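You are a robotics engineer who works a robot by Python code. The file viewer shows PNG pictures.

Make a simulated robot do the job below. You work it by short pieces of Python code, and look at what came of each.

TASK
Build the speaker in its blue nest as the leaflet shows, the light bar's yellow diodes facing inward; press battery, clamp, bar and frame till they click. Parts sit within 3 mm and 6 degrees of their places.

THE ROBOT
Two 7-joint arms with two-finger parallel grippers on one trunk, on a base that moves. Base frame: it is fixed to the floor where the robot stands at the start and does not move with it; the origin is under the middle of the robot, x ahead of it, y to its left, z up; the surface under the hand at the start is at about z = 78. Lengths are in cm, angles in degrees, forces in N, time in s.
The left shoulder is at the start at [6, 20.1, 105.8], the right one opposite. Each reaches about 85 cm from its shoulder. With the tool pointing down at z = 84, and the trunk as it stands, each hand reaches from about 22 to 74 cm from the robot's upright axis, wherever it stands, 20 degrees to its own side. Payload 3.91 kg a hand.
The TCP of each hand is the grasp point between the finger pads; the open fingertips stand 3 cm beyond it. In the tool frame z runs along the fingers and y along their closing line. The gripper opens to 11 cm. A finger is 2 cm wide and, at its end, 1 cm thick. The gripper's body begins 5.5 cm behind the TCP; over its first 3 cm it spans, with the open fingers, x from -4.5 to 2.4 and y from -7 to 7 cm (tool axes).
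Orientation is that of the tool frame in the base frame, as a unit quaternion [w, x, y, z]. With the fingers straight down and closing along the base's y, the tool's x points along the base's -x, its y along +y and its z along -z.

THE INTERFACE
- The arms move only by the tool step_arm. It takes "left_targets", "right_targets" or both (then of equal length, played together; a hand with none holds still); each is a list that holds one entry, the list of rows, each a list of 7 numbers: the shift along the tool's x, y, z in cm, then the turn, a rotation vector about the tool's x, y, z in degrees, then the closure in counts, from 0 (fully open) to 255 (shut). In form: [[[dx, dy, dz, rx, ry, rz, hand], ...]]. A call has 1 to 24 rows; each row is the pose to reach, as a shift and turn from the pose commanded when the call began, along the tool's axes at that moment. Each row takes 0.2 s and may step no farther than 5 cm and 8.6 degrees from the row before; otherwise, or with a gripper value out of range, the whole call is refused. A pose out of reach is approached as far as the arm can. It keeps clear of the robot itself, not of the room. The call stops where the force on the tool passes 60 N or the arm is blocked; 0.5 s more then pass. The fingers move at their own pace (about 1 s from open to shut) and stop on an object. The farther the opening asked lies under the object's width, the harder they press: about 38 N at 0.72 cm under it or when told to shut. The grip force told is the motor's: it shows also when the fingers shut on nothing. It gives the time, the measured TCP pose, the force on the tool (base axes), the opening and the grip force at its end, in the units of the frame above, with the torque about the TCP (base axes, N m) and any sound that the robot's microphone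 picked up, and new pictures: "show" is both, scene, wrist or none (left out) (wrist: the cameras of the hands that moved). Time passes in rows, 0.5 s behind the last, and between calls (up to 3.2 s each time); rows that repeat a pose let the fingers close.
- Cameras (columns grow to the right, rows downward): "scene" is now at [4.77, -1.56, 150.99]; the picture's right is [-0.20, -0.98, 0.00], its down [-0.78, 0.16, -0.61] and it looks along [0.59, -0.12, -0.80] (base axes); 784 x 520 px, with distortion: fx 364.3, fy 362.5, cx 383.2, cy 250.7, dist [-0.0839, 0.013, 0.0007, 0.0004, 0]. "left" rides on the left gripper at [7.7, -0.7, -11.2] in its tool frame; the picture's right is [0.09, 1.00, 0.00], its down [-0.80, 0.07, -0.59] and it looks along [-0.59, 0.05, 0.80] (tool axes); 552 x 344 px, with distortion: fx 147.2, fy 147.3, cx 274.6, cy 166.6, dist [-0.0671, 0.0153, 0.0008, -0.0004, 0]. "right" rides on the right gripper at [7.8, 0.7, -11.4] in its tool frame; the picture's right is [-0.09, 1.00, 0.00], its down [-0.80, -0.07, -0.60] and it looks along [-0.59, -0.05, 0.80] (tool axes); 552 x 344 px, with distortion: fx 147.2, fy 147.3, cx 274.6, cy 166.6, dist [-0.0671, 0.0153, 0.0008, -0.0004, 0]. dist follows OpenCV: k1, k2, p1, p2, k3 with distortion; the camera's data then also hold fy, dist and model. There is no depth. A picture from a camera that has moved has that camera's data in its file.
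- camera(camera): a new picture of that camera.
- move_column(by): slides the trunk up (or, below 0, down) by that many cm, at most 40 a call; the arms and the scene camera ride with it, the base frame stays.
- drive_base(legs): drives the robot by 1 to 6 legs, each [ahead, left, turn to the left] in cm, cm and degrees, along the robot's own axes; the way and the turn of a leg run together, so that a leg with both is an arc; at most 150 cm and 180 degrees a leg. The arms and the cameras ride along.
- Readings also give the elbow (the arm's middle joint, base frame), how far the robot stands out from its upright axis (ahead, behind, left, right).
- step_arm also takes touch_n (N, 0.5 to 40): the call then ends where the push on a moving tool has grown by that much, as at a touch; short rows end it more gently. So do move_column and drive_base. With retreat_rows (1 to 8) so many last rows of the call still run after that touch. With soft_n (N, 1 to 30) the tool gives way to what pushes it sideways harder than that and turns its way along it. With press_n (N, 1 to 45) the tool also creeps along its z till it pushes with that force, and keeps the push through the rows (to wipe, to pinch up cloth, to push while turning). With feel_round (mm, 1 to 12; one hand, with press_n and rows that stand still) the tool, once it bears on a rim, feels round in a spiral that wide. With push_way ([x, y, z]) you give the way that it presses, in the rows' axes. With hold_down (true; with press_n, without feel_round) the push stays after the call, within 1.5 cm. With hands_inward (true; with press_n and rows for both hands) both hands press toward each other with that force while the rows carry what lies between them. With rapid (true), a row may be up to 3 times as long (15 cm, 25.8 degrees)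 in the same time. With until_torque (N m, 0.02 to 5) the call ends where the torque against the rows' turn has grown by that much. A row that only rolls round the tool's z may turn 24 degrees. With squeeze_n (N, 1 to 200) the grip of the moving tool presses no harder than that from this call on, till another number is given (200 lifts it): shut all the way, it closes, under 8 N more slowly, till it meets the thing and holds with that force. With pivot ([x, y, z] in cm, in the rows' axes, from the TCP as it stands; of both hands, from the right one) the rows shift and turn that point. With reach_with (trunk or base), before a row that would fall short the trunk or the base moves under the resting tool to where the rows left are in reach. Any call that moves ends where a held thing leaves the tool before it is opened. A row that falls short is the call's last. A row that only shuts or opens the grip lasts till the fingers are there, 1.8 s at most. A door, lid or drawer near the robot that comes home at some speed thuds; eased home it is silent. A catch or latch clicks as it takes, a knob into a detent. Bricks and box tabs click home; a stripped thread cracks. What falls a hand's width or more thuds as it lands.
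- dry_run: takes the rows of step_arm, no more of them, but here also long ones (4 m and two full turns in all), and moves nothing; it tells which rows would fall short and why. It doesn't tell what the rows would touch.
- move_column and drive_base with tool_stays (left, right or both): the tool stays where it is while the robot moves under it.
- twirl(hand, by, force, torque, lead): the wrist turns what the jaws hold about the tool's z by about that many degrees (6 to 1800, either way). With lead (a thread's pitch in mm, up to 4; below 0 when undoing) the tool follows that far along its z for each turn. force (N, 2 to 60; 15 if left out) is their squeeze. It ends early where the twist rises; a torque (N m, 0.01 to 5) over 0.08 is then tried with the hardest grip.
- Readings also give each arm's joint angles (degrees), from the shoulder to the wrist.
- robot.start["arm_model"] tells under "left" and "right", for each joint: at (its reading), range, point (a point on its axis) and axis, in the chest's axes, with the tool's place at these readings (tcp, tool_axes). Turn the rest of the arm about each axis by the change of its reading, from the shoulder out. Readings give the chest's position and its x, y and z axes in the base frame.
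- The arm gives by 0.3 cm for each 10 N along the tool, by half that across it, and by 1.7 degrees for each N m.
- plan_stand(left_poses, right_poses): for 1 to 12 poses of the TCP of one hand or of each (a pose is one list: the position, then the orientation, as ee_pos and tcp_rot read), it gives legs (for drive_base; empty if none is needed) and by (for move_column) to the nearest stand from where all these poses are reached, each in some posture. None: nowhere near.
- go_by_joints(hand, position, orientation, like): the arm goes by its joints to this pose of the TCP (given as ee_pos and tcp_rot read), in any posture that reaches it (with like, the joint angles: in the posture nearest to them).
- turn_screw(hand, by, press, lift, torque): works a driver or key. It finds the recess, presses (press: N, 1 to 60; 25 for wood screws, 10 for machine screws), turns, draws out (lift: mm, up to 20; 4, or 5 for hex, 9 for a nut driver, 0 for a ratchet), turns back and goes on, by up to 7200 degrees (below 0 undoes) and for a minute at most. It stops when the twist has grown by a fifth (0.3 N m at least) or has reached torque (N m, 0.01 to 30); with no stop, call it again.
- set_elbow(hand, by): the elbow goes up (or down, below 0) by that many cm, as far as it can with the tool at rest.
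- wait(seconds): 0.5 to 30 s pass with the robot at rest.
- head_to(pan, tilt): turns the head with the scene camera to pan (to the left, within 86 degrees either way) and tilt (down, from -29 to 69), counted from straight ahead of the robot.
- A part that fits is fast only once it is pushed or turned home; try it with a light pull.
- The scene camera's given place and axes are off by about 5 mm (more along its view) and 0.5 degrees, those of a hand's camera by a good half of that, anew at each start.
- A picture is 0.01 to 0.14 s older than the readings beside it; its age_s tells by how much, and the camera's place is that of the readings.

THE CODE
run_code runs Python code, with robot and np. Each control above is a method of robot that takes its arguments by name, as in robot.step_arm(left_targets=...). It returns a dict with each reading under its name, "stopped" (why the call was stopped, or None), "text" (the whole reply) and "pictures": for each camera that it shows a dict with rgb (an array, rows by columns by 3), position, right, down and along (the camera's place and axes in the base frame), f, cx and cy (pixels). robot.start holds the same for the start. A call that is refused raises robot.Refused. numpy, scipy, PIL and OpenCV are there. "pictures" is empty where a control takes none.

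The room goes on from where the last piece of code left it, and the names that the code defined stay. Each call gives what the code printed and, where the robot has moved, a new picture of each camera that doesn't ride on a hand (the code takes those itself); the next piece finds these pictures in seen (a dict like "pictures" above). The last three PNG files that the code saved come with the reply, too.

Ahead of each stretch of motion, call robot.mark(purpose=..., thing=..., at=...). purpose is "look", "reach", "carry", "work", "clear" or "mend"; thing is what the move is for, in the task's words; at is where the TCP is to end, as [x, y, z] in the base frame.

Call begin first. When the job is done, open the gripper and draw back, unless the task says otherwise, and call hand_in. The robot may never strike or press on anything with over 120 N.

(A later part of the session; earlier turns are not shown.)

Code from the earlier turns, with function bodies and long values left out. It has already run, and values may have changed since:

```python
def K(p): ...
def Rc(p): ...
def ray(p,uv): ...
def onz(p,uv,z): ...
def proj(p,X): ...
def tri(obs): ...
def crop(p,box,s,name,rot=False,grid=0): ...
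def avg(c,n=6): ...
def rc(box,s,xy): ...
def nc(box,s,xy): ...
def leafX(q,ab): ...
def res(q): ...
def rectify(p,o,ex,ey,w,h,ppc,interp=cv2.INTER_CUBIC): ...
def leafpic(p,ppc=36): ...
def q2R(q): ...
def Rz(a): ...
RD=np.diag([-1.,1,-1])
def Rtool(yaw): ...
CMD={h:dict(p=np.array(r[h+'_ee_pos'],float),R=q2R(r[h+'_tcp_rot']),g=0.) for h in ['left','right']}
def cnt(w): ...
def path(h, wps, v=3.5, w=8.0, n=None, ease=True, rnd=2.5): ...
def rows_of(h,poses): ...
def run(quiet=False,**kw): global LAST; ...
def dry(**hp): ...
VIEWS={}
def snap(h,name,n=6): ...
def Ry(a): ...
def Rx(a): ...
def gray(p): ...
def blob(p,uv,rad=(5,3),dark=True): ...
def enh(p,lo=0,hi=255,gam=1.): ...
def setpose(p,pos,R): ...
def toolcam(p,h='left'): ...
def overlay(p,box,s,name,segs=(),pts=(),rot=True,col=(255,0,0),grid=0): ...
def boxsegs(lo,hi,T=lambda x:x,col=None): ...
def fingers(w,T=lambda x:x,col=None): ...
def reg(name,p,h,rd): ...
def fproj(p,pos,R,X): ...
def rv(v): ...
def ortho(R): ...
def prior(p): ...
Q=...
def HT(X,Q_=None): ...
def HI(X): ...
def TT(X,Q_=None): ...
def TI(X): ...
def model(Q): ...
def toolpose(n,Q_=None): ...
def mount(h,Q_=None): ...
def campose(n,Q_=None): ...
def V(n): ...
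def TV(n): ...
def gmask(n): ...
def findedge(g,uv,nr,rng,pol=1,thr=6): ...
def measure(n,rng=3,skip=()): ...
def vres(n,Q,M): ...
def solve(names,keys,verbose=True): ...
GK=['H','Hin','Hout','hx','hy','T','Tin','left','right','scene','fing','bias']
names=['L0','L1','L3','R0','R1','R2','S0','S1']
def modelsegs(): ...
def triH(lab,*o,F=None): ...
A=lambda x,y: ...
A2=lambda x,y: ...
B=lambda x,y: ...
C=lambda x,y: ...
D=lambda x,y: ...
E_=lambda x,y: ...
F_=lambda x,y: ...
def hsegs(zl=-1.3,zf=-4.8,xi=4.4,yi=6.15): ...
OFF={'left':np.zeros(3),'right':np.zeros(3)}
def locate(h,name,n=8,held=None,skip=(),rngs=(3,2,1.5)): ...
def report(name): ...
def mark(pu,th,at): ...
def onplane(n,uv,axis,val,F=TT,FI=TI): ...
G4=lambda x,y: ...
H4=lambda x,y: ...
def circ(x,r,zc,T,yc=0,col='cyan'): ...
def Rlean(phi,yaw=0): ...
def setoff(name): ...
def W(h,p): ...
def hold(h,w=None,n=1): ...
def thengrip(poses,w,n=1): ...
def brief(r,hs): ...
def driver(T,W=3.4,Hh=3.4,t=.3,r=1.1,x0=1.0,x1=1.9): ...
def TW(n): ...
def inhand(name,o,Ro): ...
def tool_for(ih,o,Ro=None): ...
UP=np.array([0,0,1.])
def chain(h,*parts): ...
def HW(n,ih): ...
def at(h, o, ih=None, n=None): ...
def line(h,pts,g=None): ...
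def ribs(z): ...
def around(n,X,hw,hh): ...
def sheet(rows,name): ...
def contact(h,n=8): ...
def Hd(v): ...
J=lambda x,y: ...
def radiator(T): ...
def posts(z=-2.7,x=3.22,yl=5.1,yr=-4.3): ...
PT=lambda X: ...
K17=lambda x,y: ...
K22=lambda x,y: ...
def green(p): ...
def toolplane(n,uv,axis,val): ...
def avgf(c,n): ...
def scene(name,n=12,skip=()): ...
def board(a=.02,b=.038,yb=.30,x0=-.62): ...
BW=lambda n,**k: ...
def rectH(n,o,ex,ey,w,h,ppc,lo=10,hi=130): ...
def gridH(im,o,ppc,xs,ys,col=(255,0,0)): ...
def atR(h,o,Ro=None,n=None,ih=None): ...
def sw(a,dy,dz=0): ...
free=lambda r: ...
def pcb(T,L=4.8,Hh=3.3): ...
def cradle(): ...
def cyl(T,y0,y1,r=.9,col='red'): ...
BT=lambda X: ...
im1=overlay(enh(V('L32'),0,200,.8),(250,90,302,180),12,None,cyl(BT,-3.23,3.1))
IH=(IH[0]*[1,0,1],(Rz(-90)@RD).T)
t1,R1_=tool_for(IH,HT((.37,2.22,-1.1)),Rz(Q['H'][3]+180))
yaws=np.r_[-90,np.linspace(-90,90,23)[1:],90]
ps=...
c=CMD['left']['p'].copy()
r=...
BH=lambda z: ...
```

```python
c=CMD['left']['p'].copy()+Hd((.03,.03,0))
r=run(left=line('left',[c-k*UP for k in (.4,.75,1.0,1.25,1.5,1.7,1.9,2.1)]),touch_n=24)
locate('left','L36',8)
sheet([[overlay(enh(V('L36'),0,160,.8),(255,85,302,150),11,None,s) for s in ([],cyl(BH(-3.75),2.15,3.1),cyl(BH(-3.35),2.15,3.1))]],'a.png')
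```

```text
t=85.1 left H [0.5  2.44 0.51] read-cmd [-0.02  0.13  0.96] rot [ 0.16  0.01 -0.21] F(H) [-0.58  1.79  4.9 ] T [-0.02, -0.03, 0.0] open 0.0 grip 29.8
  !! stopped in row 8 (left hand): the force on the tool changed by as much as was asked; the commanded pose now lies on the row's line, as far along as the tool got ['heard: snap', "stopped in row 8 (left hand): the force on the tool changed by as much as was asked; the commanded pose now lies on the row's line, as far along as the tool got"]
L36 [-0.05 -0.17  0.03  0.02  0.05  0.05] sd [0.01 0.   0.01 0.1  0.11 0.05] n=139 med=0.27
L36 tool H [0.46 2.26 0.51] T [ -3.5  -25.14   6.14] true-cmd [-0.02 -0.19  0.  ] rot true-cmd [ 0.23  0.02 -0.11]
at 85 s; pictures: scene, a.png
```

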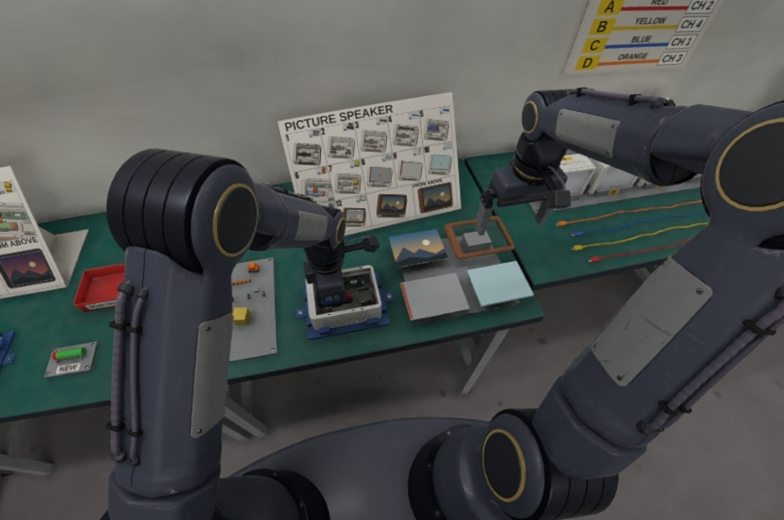

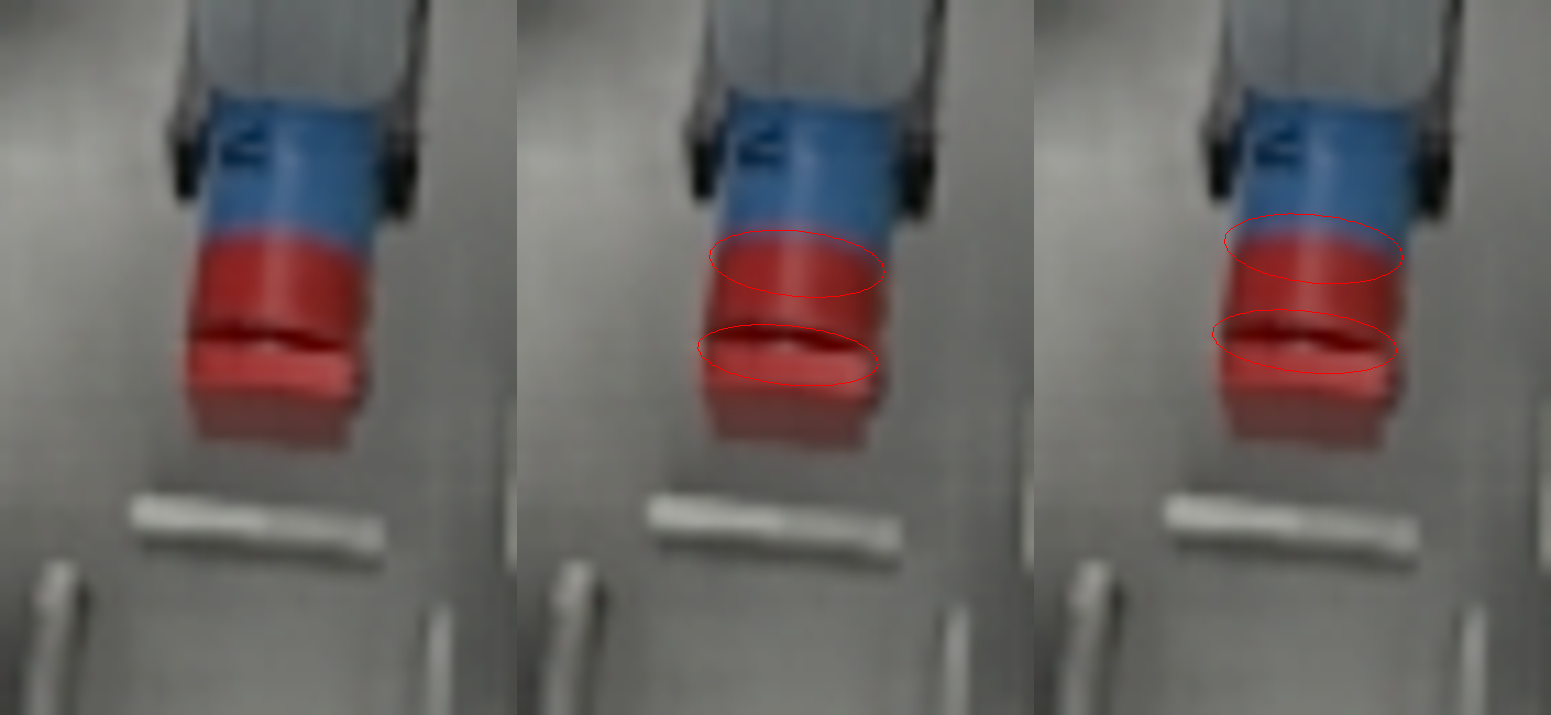

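```python
for n in ['L20','L23','L25','L26','L27','L28','L29','L34','L35','L18','L12']: names.remove(n)
solve(names,GK,False);print({k:Q[k] for k in ['H','T','left','fing']})
def clamp(T,col='red'):  # local: x across the battery (span), y along it
    return boxsegs((-1.35,-.8,0),(1.35,.8,1.55),T,col)+boxsegs((-.6,-.8,1.55),(.6,.8,2.5),T,'cyan')
def CT(x=9.65,y=-6.95,a=90): return lambda X:TT(np.asarray(X)@Rz(a).T+[x,y,0])
vs=['L4','L17','L3','L1']
sheet([[overlay(enh(V(n),0,200,.8),around(n,CT()((0,0,1.2)),14,14),13,None,s) for n in vs] for s in ([],clamp(CT()))],'a.png')
vs=['L5','L11','L13','L16']
sheet([[overlay(enh(V(n),0,200,.8),around(n,CT()((0,0,1.2)),17,17),11,None,s) for n in vs] for s in ([],clamp(CT()))],'b.png')
```

```text
{'H': array([55.39, -9.53, 84.03,  7.08]), 'T': array([55.96, 18.12, 78.41,  7.07]), 'left': array([ 0.68,  0.08, -0.56,  0.17, -0.25, -0.16]), 'fing': array([1.  , 2.97, 0.05])}
at 85 s; pictures: a.png, b.png
```

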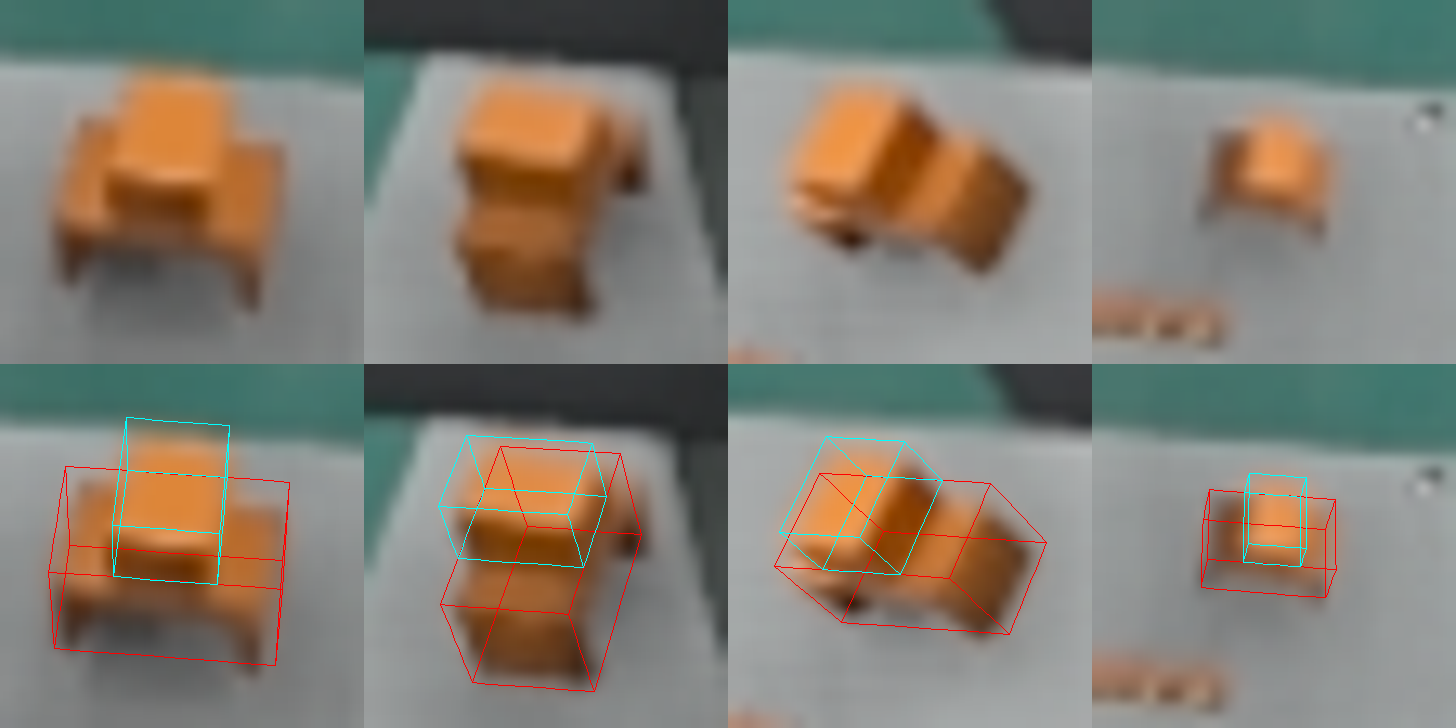

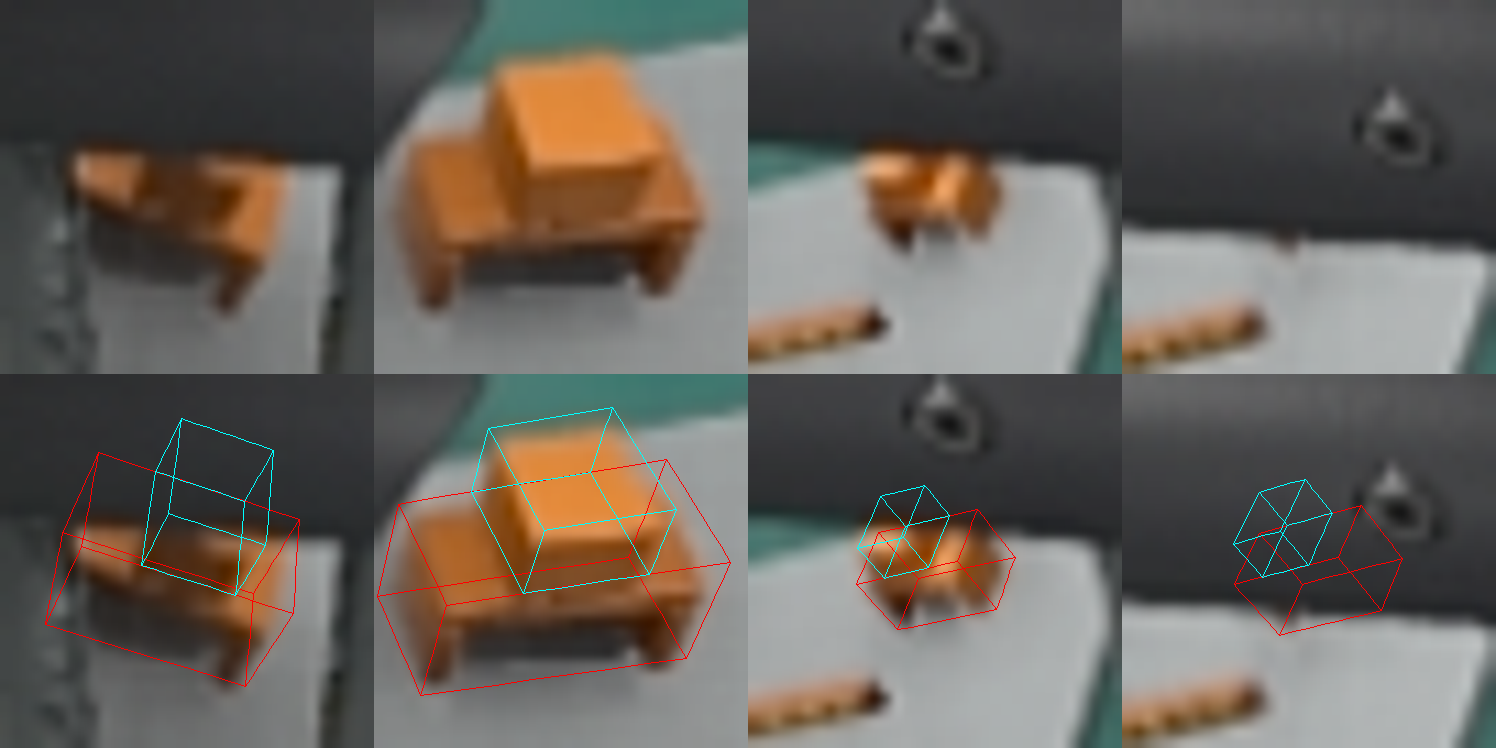

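```python
def clamp(T,col='red'):
    return boxsegs((-1.25,-.7,0),(1.25,.7,1.25),T,col)+boxsegs((-.6,-.7,1.25),(.6,.7,2.15),T,'cyan')
OFF['left']=np.array([-.05,-.1,-.1])
c=CMD['left']['p'].copy()
mark('reach','battery clamp',TT((9.6,-6.95,4.55)))
ps=path('left',[(W('left',HT((.6,2.6,5))),Rlean(0,80),.3),(W('left',TT((9.3,-8.5,9.6))),Rlean(0,8),2.6),(W('left',TT((9.6,-6.95,6.3))),Rlean(0,0),None)],v=3.3,rnd=2)
r=run(left=ps)
locate('left','L37',10);setoff('L37')
sheet([[overlay(enh(V('L37'),0,200,.8),(250,110,300,160),14,None,s) for s in ([],clamp(CT(9.6,-6.95)))]],'a.png');crop(V('L37'),(0,0,552,344),2,'b.png',rot=True)
```

```text
t=88.0 left H [13.53 20.59  0.64] read-cmd [-0.11  0.07 -0.14] rot [-0.11 -0.12  0.01] F(H) [ 0.28  0.67 -0.1 ] T [-0.02, -0.01, -0.01] open 2.58 grip 0.1
L37 [-0.14 -0.12  0.03 -0.06 -0.06 -0.16] sd [0.02 0.03 0.02 0.07 0.1  0.06] n=67 med=0.23
L37 tool H [13.43 20.49  0.69] T [ 9.46 -6.87  6.32] true-cmd [-0.19 -0.04 -0.08] rot true-cmd [-0.17 -0.12 -0.11]
at 88 s; pictures: scene, a.png, b.png
```

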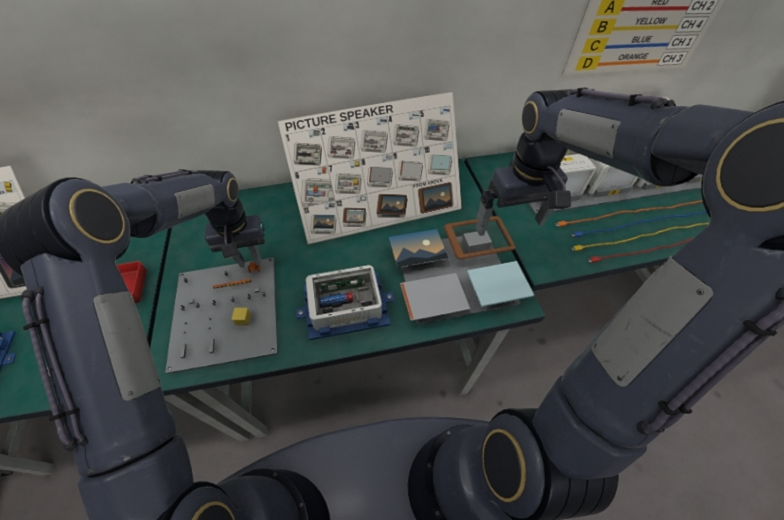

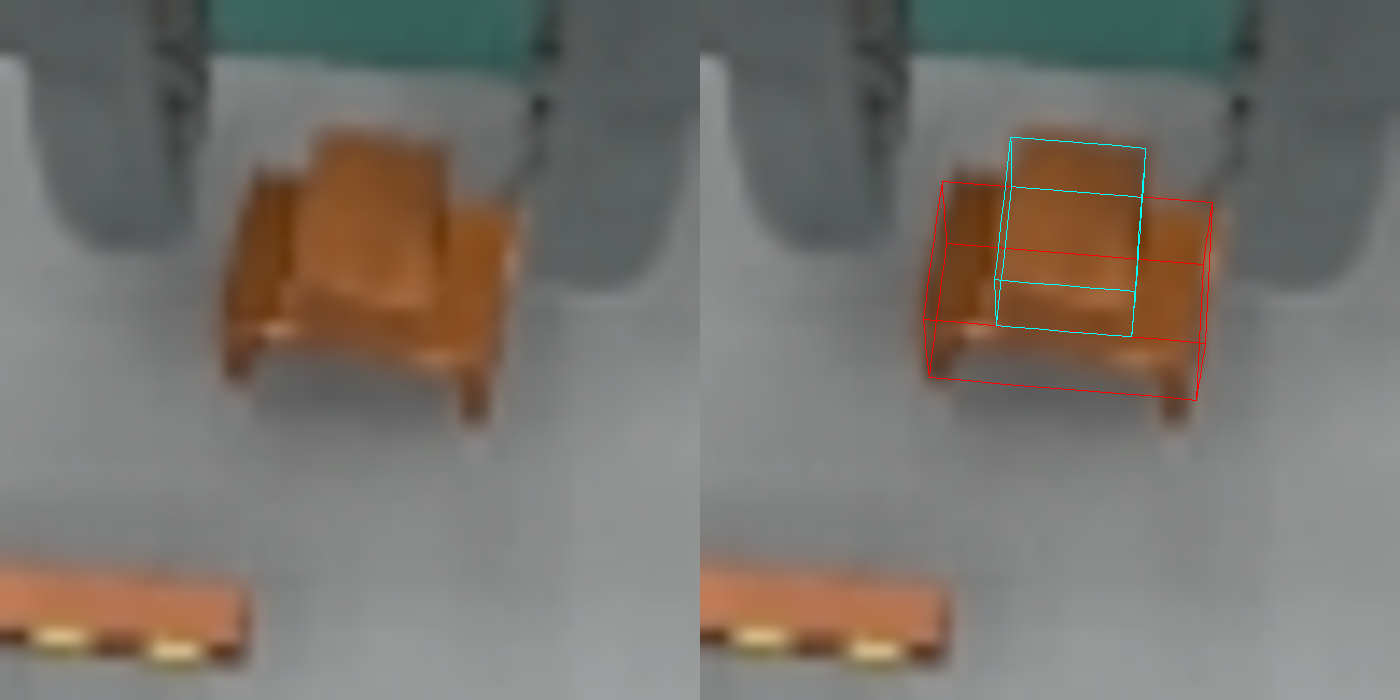

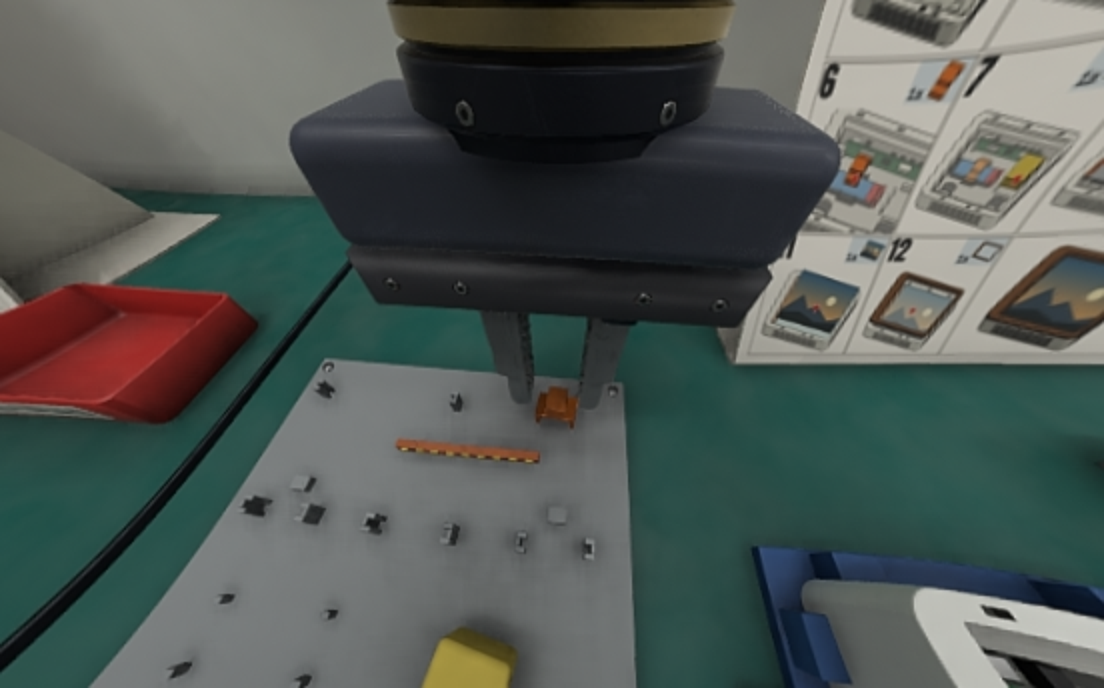

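```python
def clamp(T,col='red'):
    return boxsegs((-1.25,-.8,0),(1.25,.8,1.25),T,col)+boxsegs((-.6,-.8,1.25),(.6,.8,2.15),T,'cyan')
ps=path('left',[(W('left',TT((9.52,-6.95,4.55))),Rlean(0,-4),None)],n=3)
r=run(left=thengrip(ps+[ps[-1]],0),squeeze_n=38)
locate('left','L38',8,held=((-1.2,-1.5,1.8),(1.2,1.5,4.8)))
CC=CT(9.53,-6.97,86)
im1=overlay(enh(V('L38'),0,200,.8),(250,110,300,160),14,None,clamp(CC))
assert .95<r['left_opening']<1.35
IH=inhand('L38',CC(np.zeros(3)),Rz(Q['T'][3]+86));print(IH[0]);IH=(IH[0]*[1,0,1],(Rz(-90)@RD).T)
OFF['left']=np.array([-.05,-.05,-.15])
t1,R1_=tool_for(IH,HT((.37,2.22,-2.2)))
mark('carry','battery clamp',t1-1.6*UP)
c=CMD['left']['p']
ps=chain('left',([(c+1.4*UP,None,None)],dict(n=1)),([(c+7.2*UP,Rlean(0,-18),None),(W('left',t1+3.8*UP),R1_,None),(W('left',t1),None,None)],dict(v=3.3,rnd=2)))
r=run(left=ps)
locate('left','L39',10,held=((-1.2,-1.5,1.8),(1.2,1.5,4.8)))
print('clamp in H',HI(HW('L39',IH)([(0,0,0)])))
sheet([[im1,overlay(enh(V('L39'),0,160,.7),(250,100,300,160),14,None,clamp(HW('L39',IH))+cradle())]],'a.png');overlay(enh(V('L39'),0,200,.8),(190,70,370,190),8,'b.png',modelsegs())
```

```text
t=89.7 left H [13.52 20.39 -0.98] read-cmd [-0.16 -0.06  0.  ] rot [ 0.11  0.23 -0.12] F(H) [-0.14 -0.29 -0.1 ] T [-0.02, -0.03, -0.01] open 1.05 grip 38.1
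  !! None ['left_mean force: [-0.21, -0.12, -0.15]', 'right_mean force: [-0.07, -0.08, -0.06]']
L38 [-0.06  0.01 -0.01 -0.07 -0.07 -0.13] sd [0.02 0.02 0.02 0.08 0.1  0.07] n=57 med=0.30
L38 tool H [13.54 20.41 -1.04] T [ 9.57 -6.96  4.59] true-cmd [-0.14 -0.04 -0.05] rot true-cmd [-0.05  0.14 -0.21]
[ 0.03 -0.01  4.59]
t=92.9 left H [0.45 2.19 2.55] read-cmd [ 0.03 -0.04  0.01] rot [-0.16 -0.01 -0.11] F(H) [-0.2   0.83  0.  ] T [-0.01, 0.0, 0.0] open 1.05 grip 37.8
L39 [-0.14  0.06 -0.04  0.19 -0.02  0.13] sd [0.01 0.01 0.01 0.08 0.11 0.06] n=128 med=0.22
L39 tool H [0.24 2.33 2.51] T [ -3.72 -25.04   8.13] true-cmd [-0.2   0.07 -0.03] rot true-cmd [0.12 0.01 0.04]
clamp in H [[ 0.24  2.37 -2.08]]
at 93 s; pictures: scene, a.png, b.png
```

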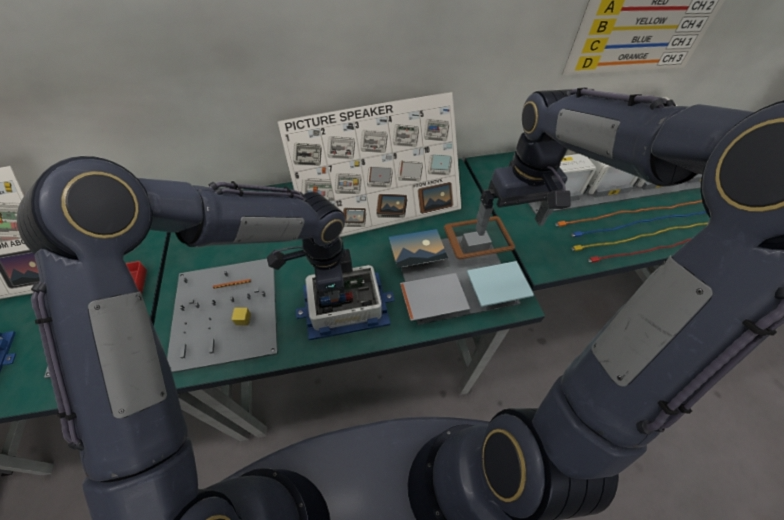

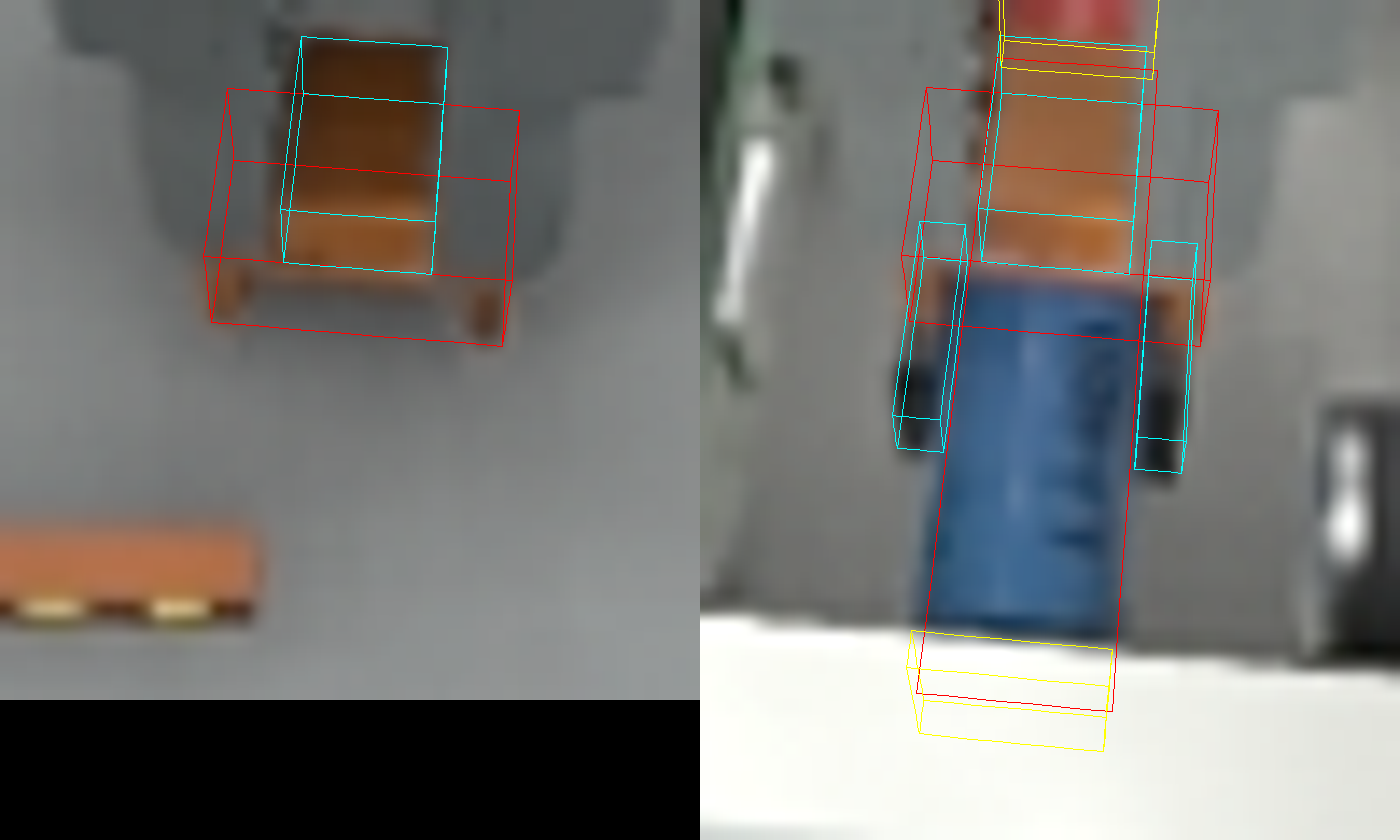

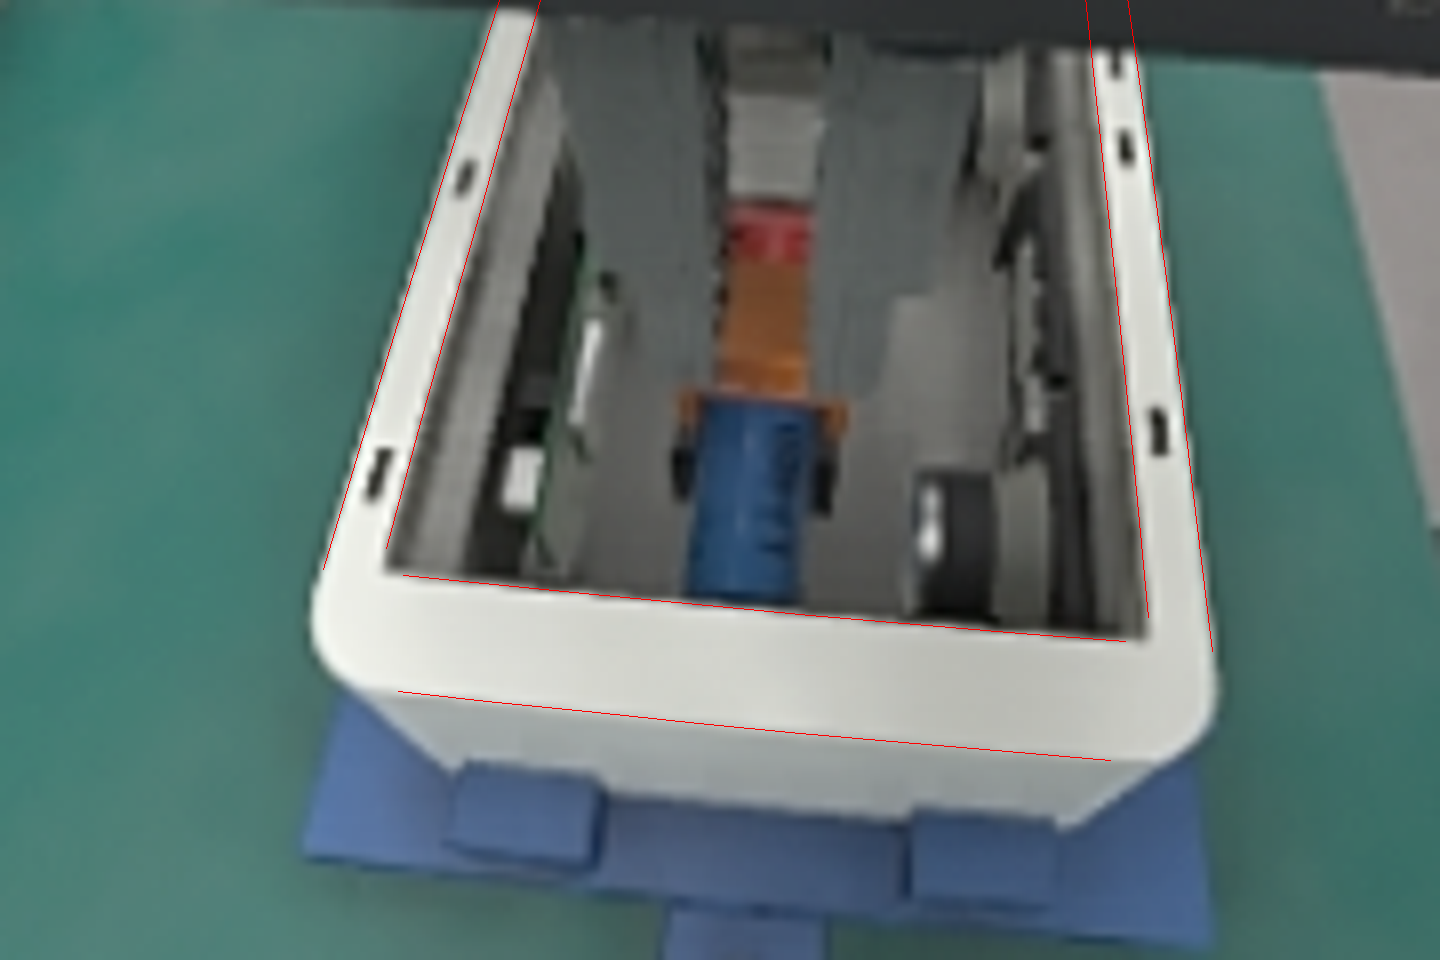

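```python
def refit(name,skip):
    VIEWS[name]['skip']=skip;measure(name,1.5);solve([name],[],True);return report(name)
refit('L39',('t',));print('clamp in H',HI(HW('L39',IH)([(0,0,0)])))
ps=line('left',[at('left',o) for o in [(.36,2.25,-2.25),(.36,2.25,-2.5),(.36,2.25,-2.75),(.36,2.25,-3.0),(.36,2.25,-3.25),(.36,2.25,-3.5),(.36,2.25,-3.75),(.36,2.25,-3.95)]])
r=run(left=ps,touch_n=4)
locate('left','L40',8,held=((-1.2,-1.5,1.8),(1.2,1.5,4.8)),skip=('t',))
print('clamp in H',HI(HW('L40',IH)([(0,0,0)])))
sheet([[overlay(enh(V('L40'),0,160,.7),(250,100,300,160),14,None,s) for s in ([],clamp(HW('L40',IH))+cradle())]],'a.png')
```

```text
L39 [-0.13  0.06 -0.05 -0.    0.02  0.05] sd [0.01 0.01 0.02 0.11 0.11 0.07] n=117 med=0.21
L39 tool H [0.24 2.33 2.5 ] T [ -3.72 -25.04   8.12] true-cmd [-0.19  0.07 -0.04] rot true-cmd [-0.07  0.06 -0.04]
clamp in H [[ 0.24  2.35 -2.09]]
t=95.1 left H [0.61 2.18 0.84] read-cmd [0.06 0.06 0.15] rot [-0.24 -0.1  -0.03] F(H) [ 0.11 -1.53 -0.8 ] T [0.01, -0.01, -0.02] open 1.05 grip 38.1
  !! stopped in row 8 (left hand): the force on the tool changed by as much as was asked; the commanded pose now lies on the row's line, as far along as the tool got ['heard: snap', "stopped in row 8 (left hand): the force on the tool changed by as much as was asked; the commanded pose now lies on the row's line, as far along as the tool got"]
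L40 [-0.15 -0.06  0.05 -0.    0.01  0.02] sd [0.01 0.01 0.01 0.11 0.11 0.07] n=108 med=0.20
L40 tool H [0.37 2.15 0.94] T [ -3.59 -25.21   6.56] true-cmd [-0.23 -0.06  0.1 ] rot true-cmd [-0.15 -0.05  0.03]
clamp in H [[ 0.37  2.17 -3.65]]
at 95 s; pictures: scene, a.png
```

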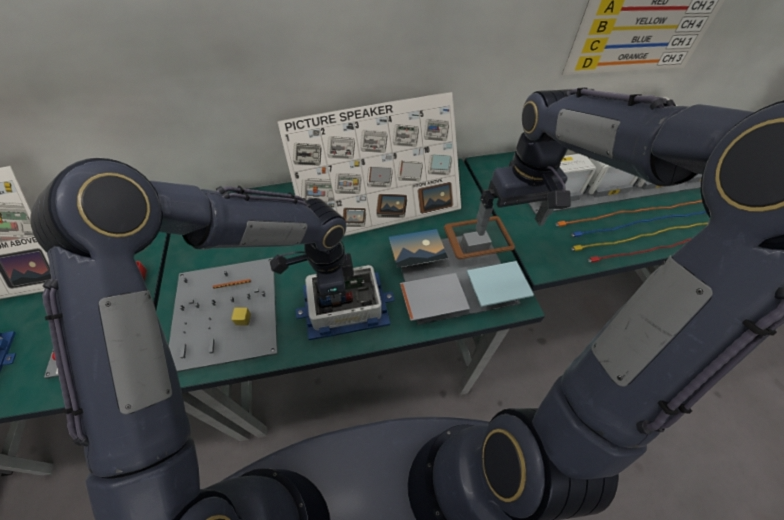

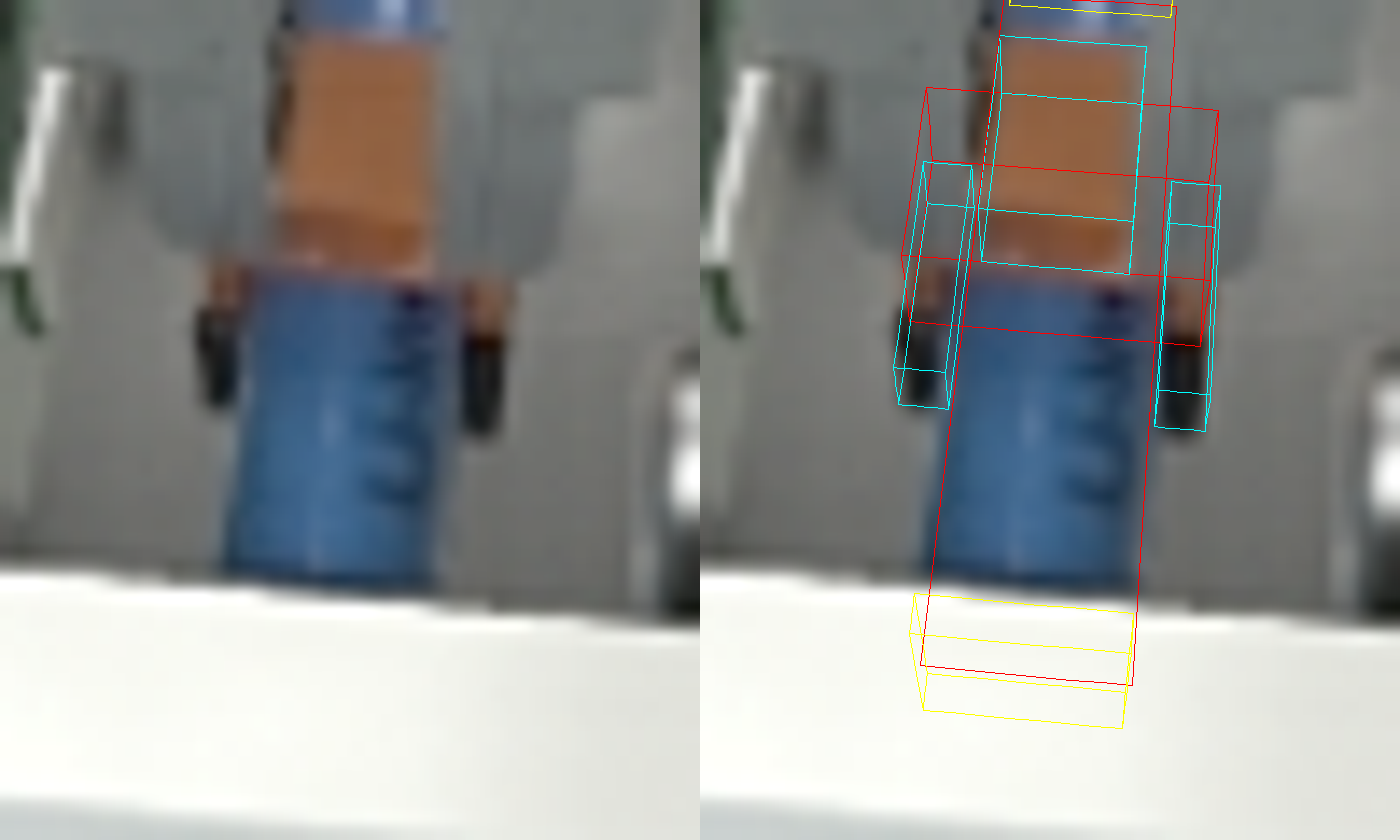

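```python
c=CMD['left']['p'].copy()
mark('work','battery clamp',c)
r=run(left=line('left',[c-k*UP for k in (.2,.38,.38,.1,-.13,-.13,-.13)]))
locate('left','L41',6,held=((-1.2,-1.5,1.8),(1.2,1.5,4.8)),skip=('t',))
print('clamp in H',HI(HW('L41',IH)([(0,0,0)])))
def pocket(z=-3.85):
    return boxsegs((-1.45,-5.4,z),(-1.22,-3.0,z),HT,'red')+boxsegs((1.98,-5.4,z),(2.2,-3.0,z),HT,'red')+boxsegs((-.8,-2.6,z),(1.56,-2.38,z),HT,'red')+boxsegs((-.8,-6.05,z),(1.56,-5.82,z),HT,'red')
sheet([[overlay(enh(V(n),10,150,.8),around(n,HT((.4,-4.2,-3.9)),26,26),9,None,pocket()) for n in ['L3','L33','L13']]],'a.png')
def foam(T,a=1.5,b=1.5,h=2.9): return boxsegs((-a,-b,0),(a,b,h),T,'red')
FT=CT(-3.27,-4.52,-10.5)
sheet([[overlay(enh(V(n),0,200,.8),around(n,FT((0,0,1.5)),26,26),9,None,foam(FT)) for n in vs] for vs in (['L4','L5','L3'],['L17','L31','L11'])],'b.png')
```

```text
t=96.7 left H [0.61 2.16 0.89] read-cmd [ 0.   -0.02 -0.08] rot [ 0.08  0.09 -0.11] F(H) [-1.17 -2.07 -3.2 ] T [-0.12, -0.01, 0.0] open 1.05 grip 37.7
  !! None ['left_mean force: [-0.47, -2.27, -2.79]', 'right_mean force: [-0.1, 0.31, -0.17]']
L41 [-0.15 -0.03 -0.01 -0.    0.01  0.04] sd [0.01 0.01 0.01 0.11 0.11 0.07] n=108 med=0.21
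L41 tool H [0.38 2.14 0.94] T [ -3.58 -25.23   6.56] true-cmd [-0.22 -0.08 -0.02] rot true-cmd [0.12 0.13 0.02]
clamp in H [[ 0.37  2.18 -3.65]]
at 97 s; pictures: scene, a.png, b.png
```

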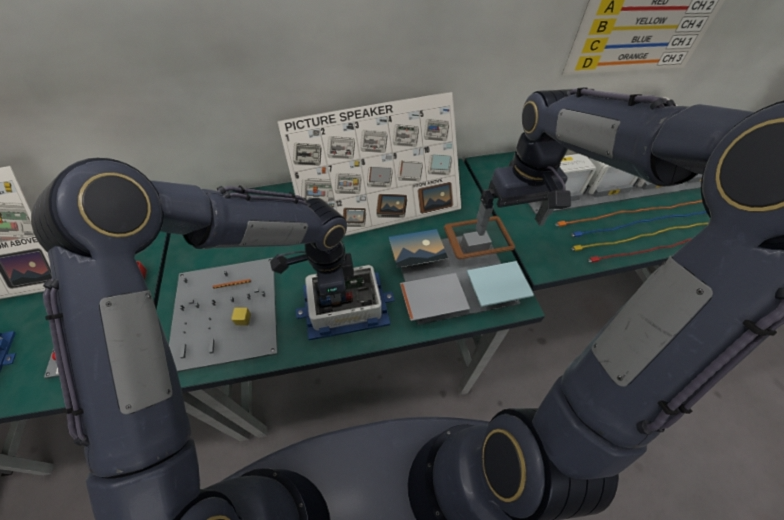

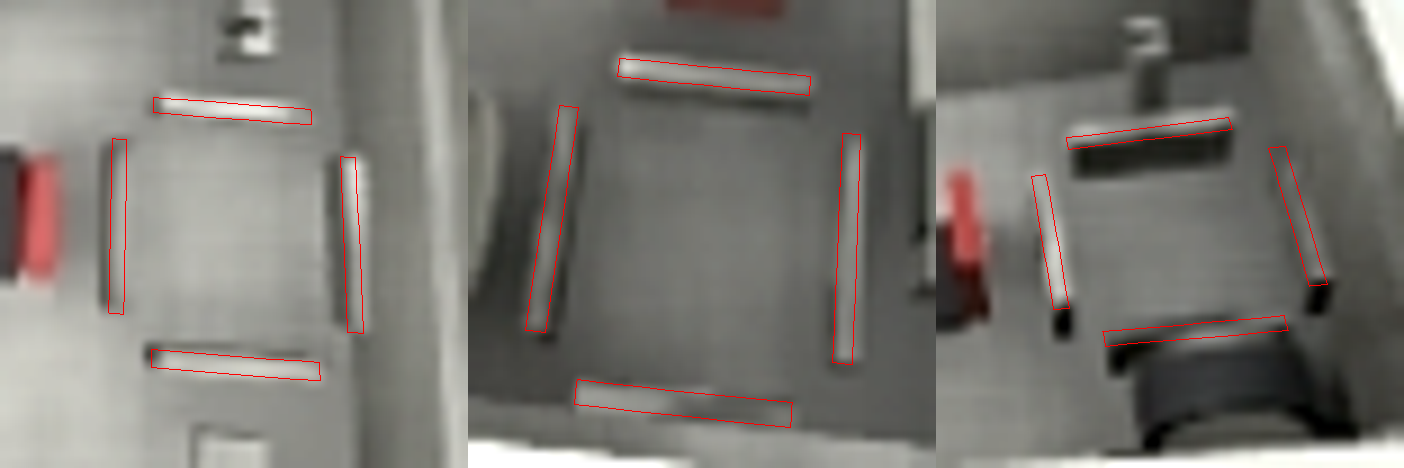

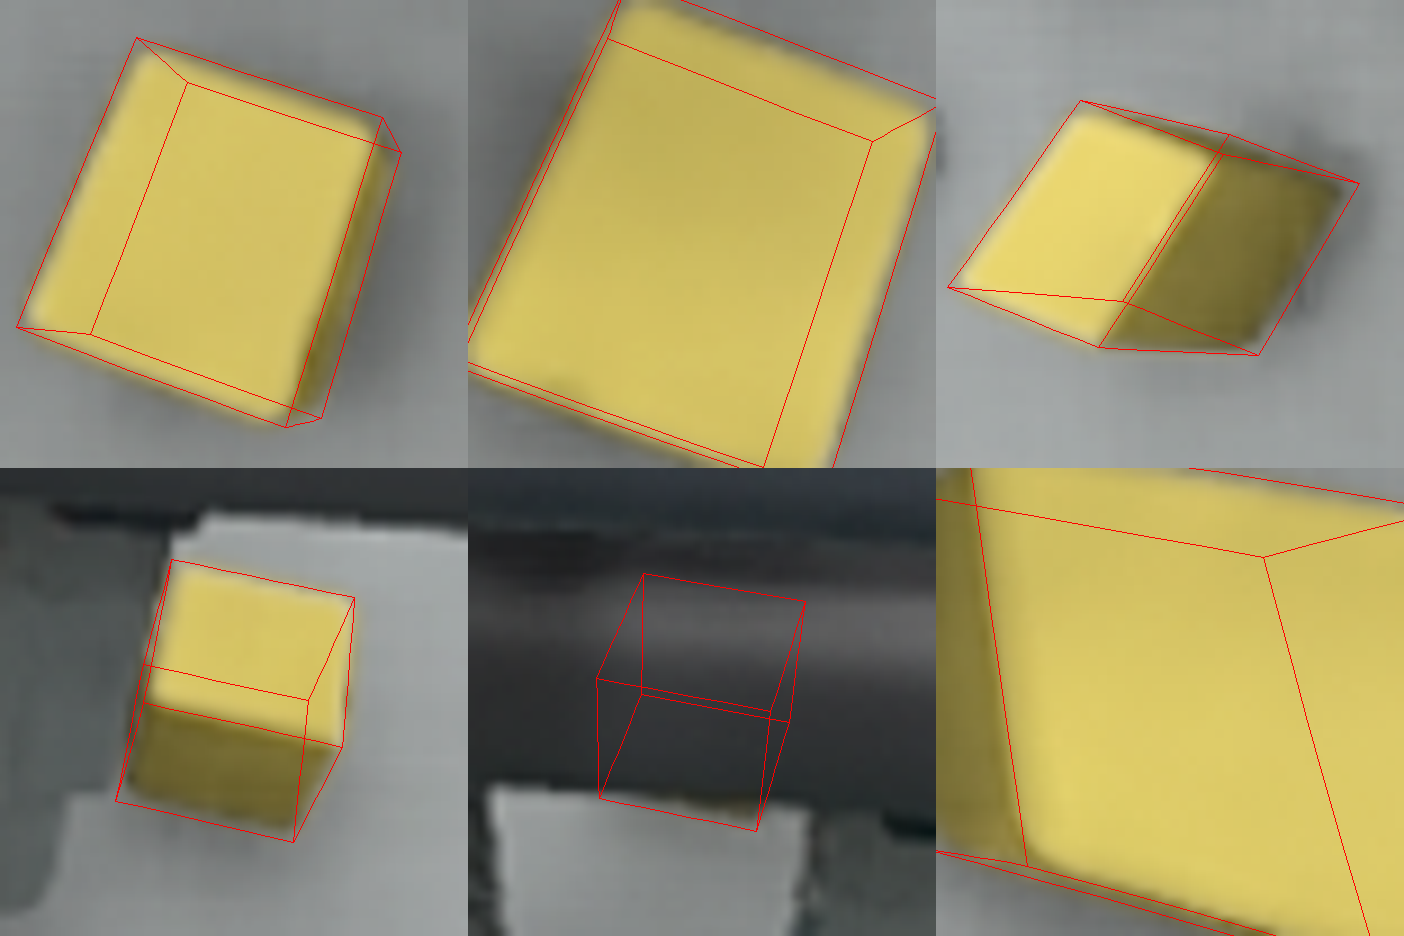

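```python
c=CMD['left']['p'].copy()
mark('clear','battery clamp',c+4*UP)
OFF['left']=np.array([-.15,.02,-.02])
Rf=Rlean(0,-100.5);gp=FT((0,-.25,0))
ps=line('left',[c-.08*UP],1.8)
r=run(left=ps,quiet=True)
mark('reach','yellow foam cube',gp+5.5*UP)
ps=path('left',[(c+4.3*UP,None,None),(W('left',gp+10.3*UP+Hd((0,-2,0))),Rf,4.6),(W('left',gp+7.0*UP),None,None)],v=3.4,rnd=2)
r=run(left=ps)
locate('left','L42',8);setoff('L42')
FT=CT(-3.29,-4.5,-10.5)
sheet([[overlay(enh(V('L42'),0,200,.8),(235,100,315,165),12,None,foam(FT,h=2.95))]],'a.png')
scene('S6',12,skip=('t',));overlay(enh(V('S6'),0,150,.7),(300,255,385,330),14,'b.png',clamp(lambda X:HT(X+[.37,2.2,-3.65])),rot=False)
```

```text
t=100.7 left H [ 0.52 22.41  1.55] read-cmd [-0.25 -0.19  0.15] rot [ 0.16 -0.   -0.  ] F(H) [ 0.37 -0.25 -0.5 ] T [0.02, -0.02, 0.02] open 4.68 grip 0.1
L42 [ 0.02  0.04 -0.08 -0.01  0.01  0.03] sd [0.03 0.05 0.03 0.1  0.11 0.09] n=51 med=0.09
L42 tool H [ 0.57 22.42  1.48] T [-3.4  -4.95  7.1 ] true-cmd [-0.21 -0.17  0.08] rot true-cmd [ 0.22 -0.01  0.03]
S6 [-0.03 -0.02  0.01 -0.04  0.03  0.  ] sd [0.07 0.08 0.07 0.07 0.06 0.08] n=192 med=0.16
at 101 s; pictures: scene, a.png, b.png
```

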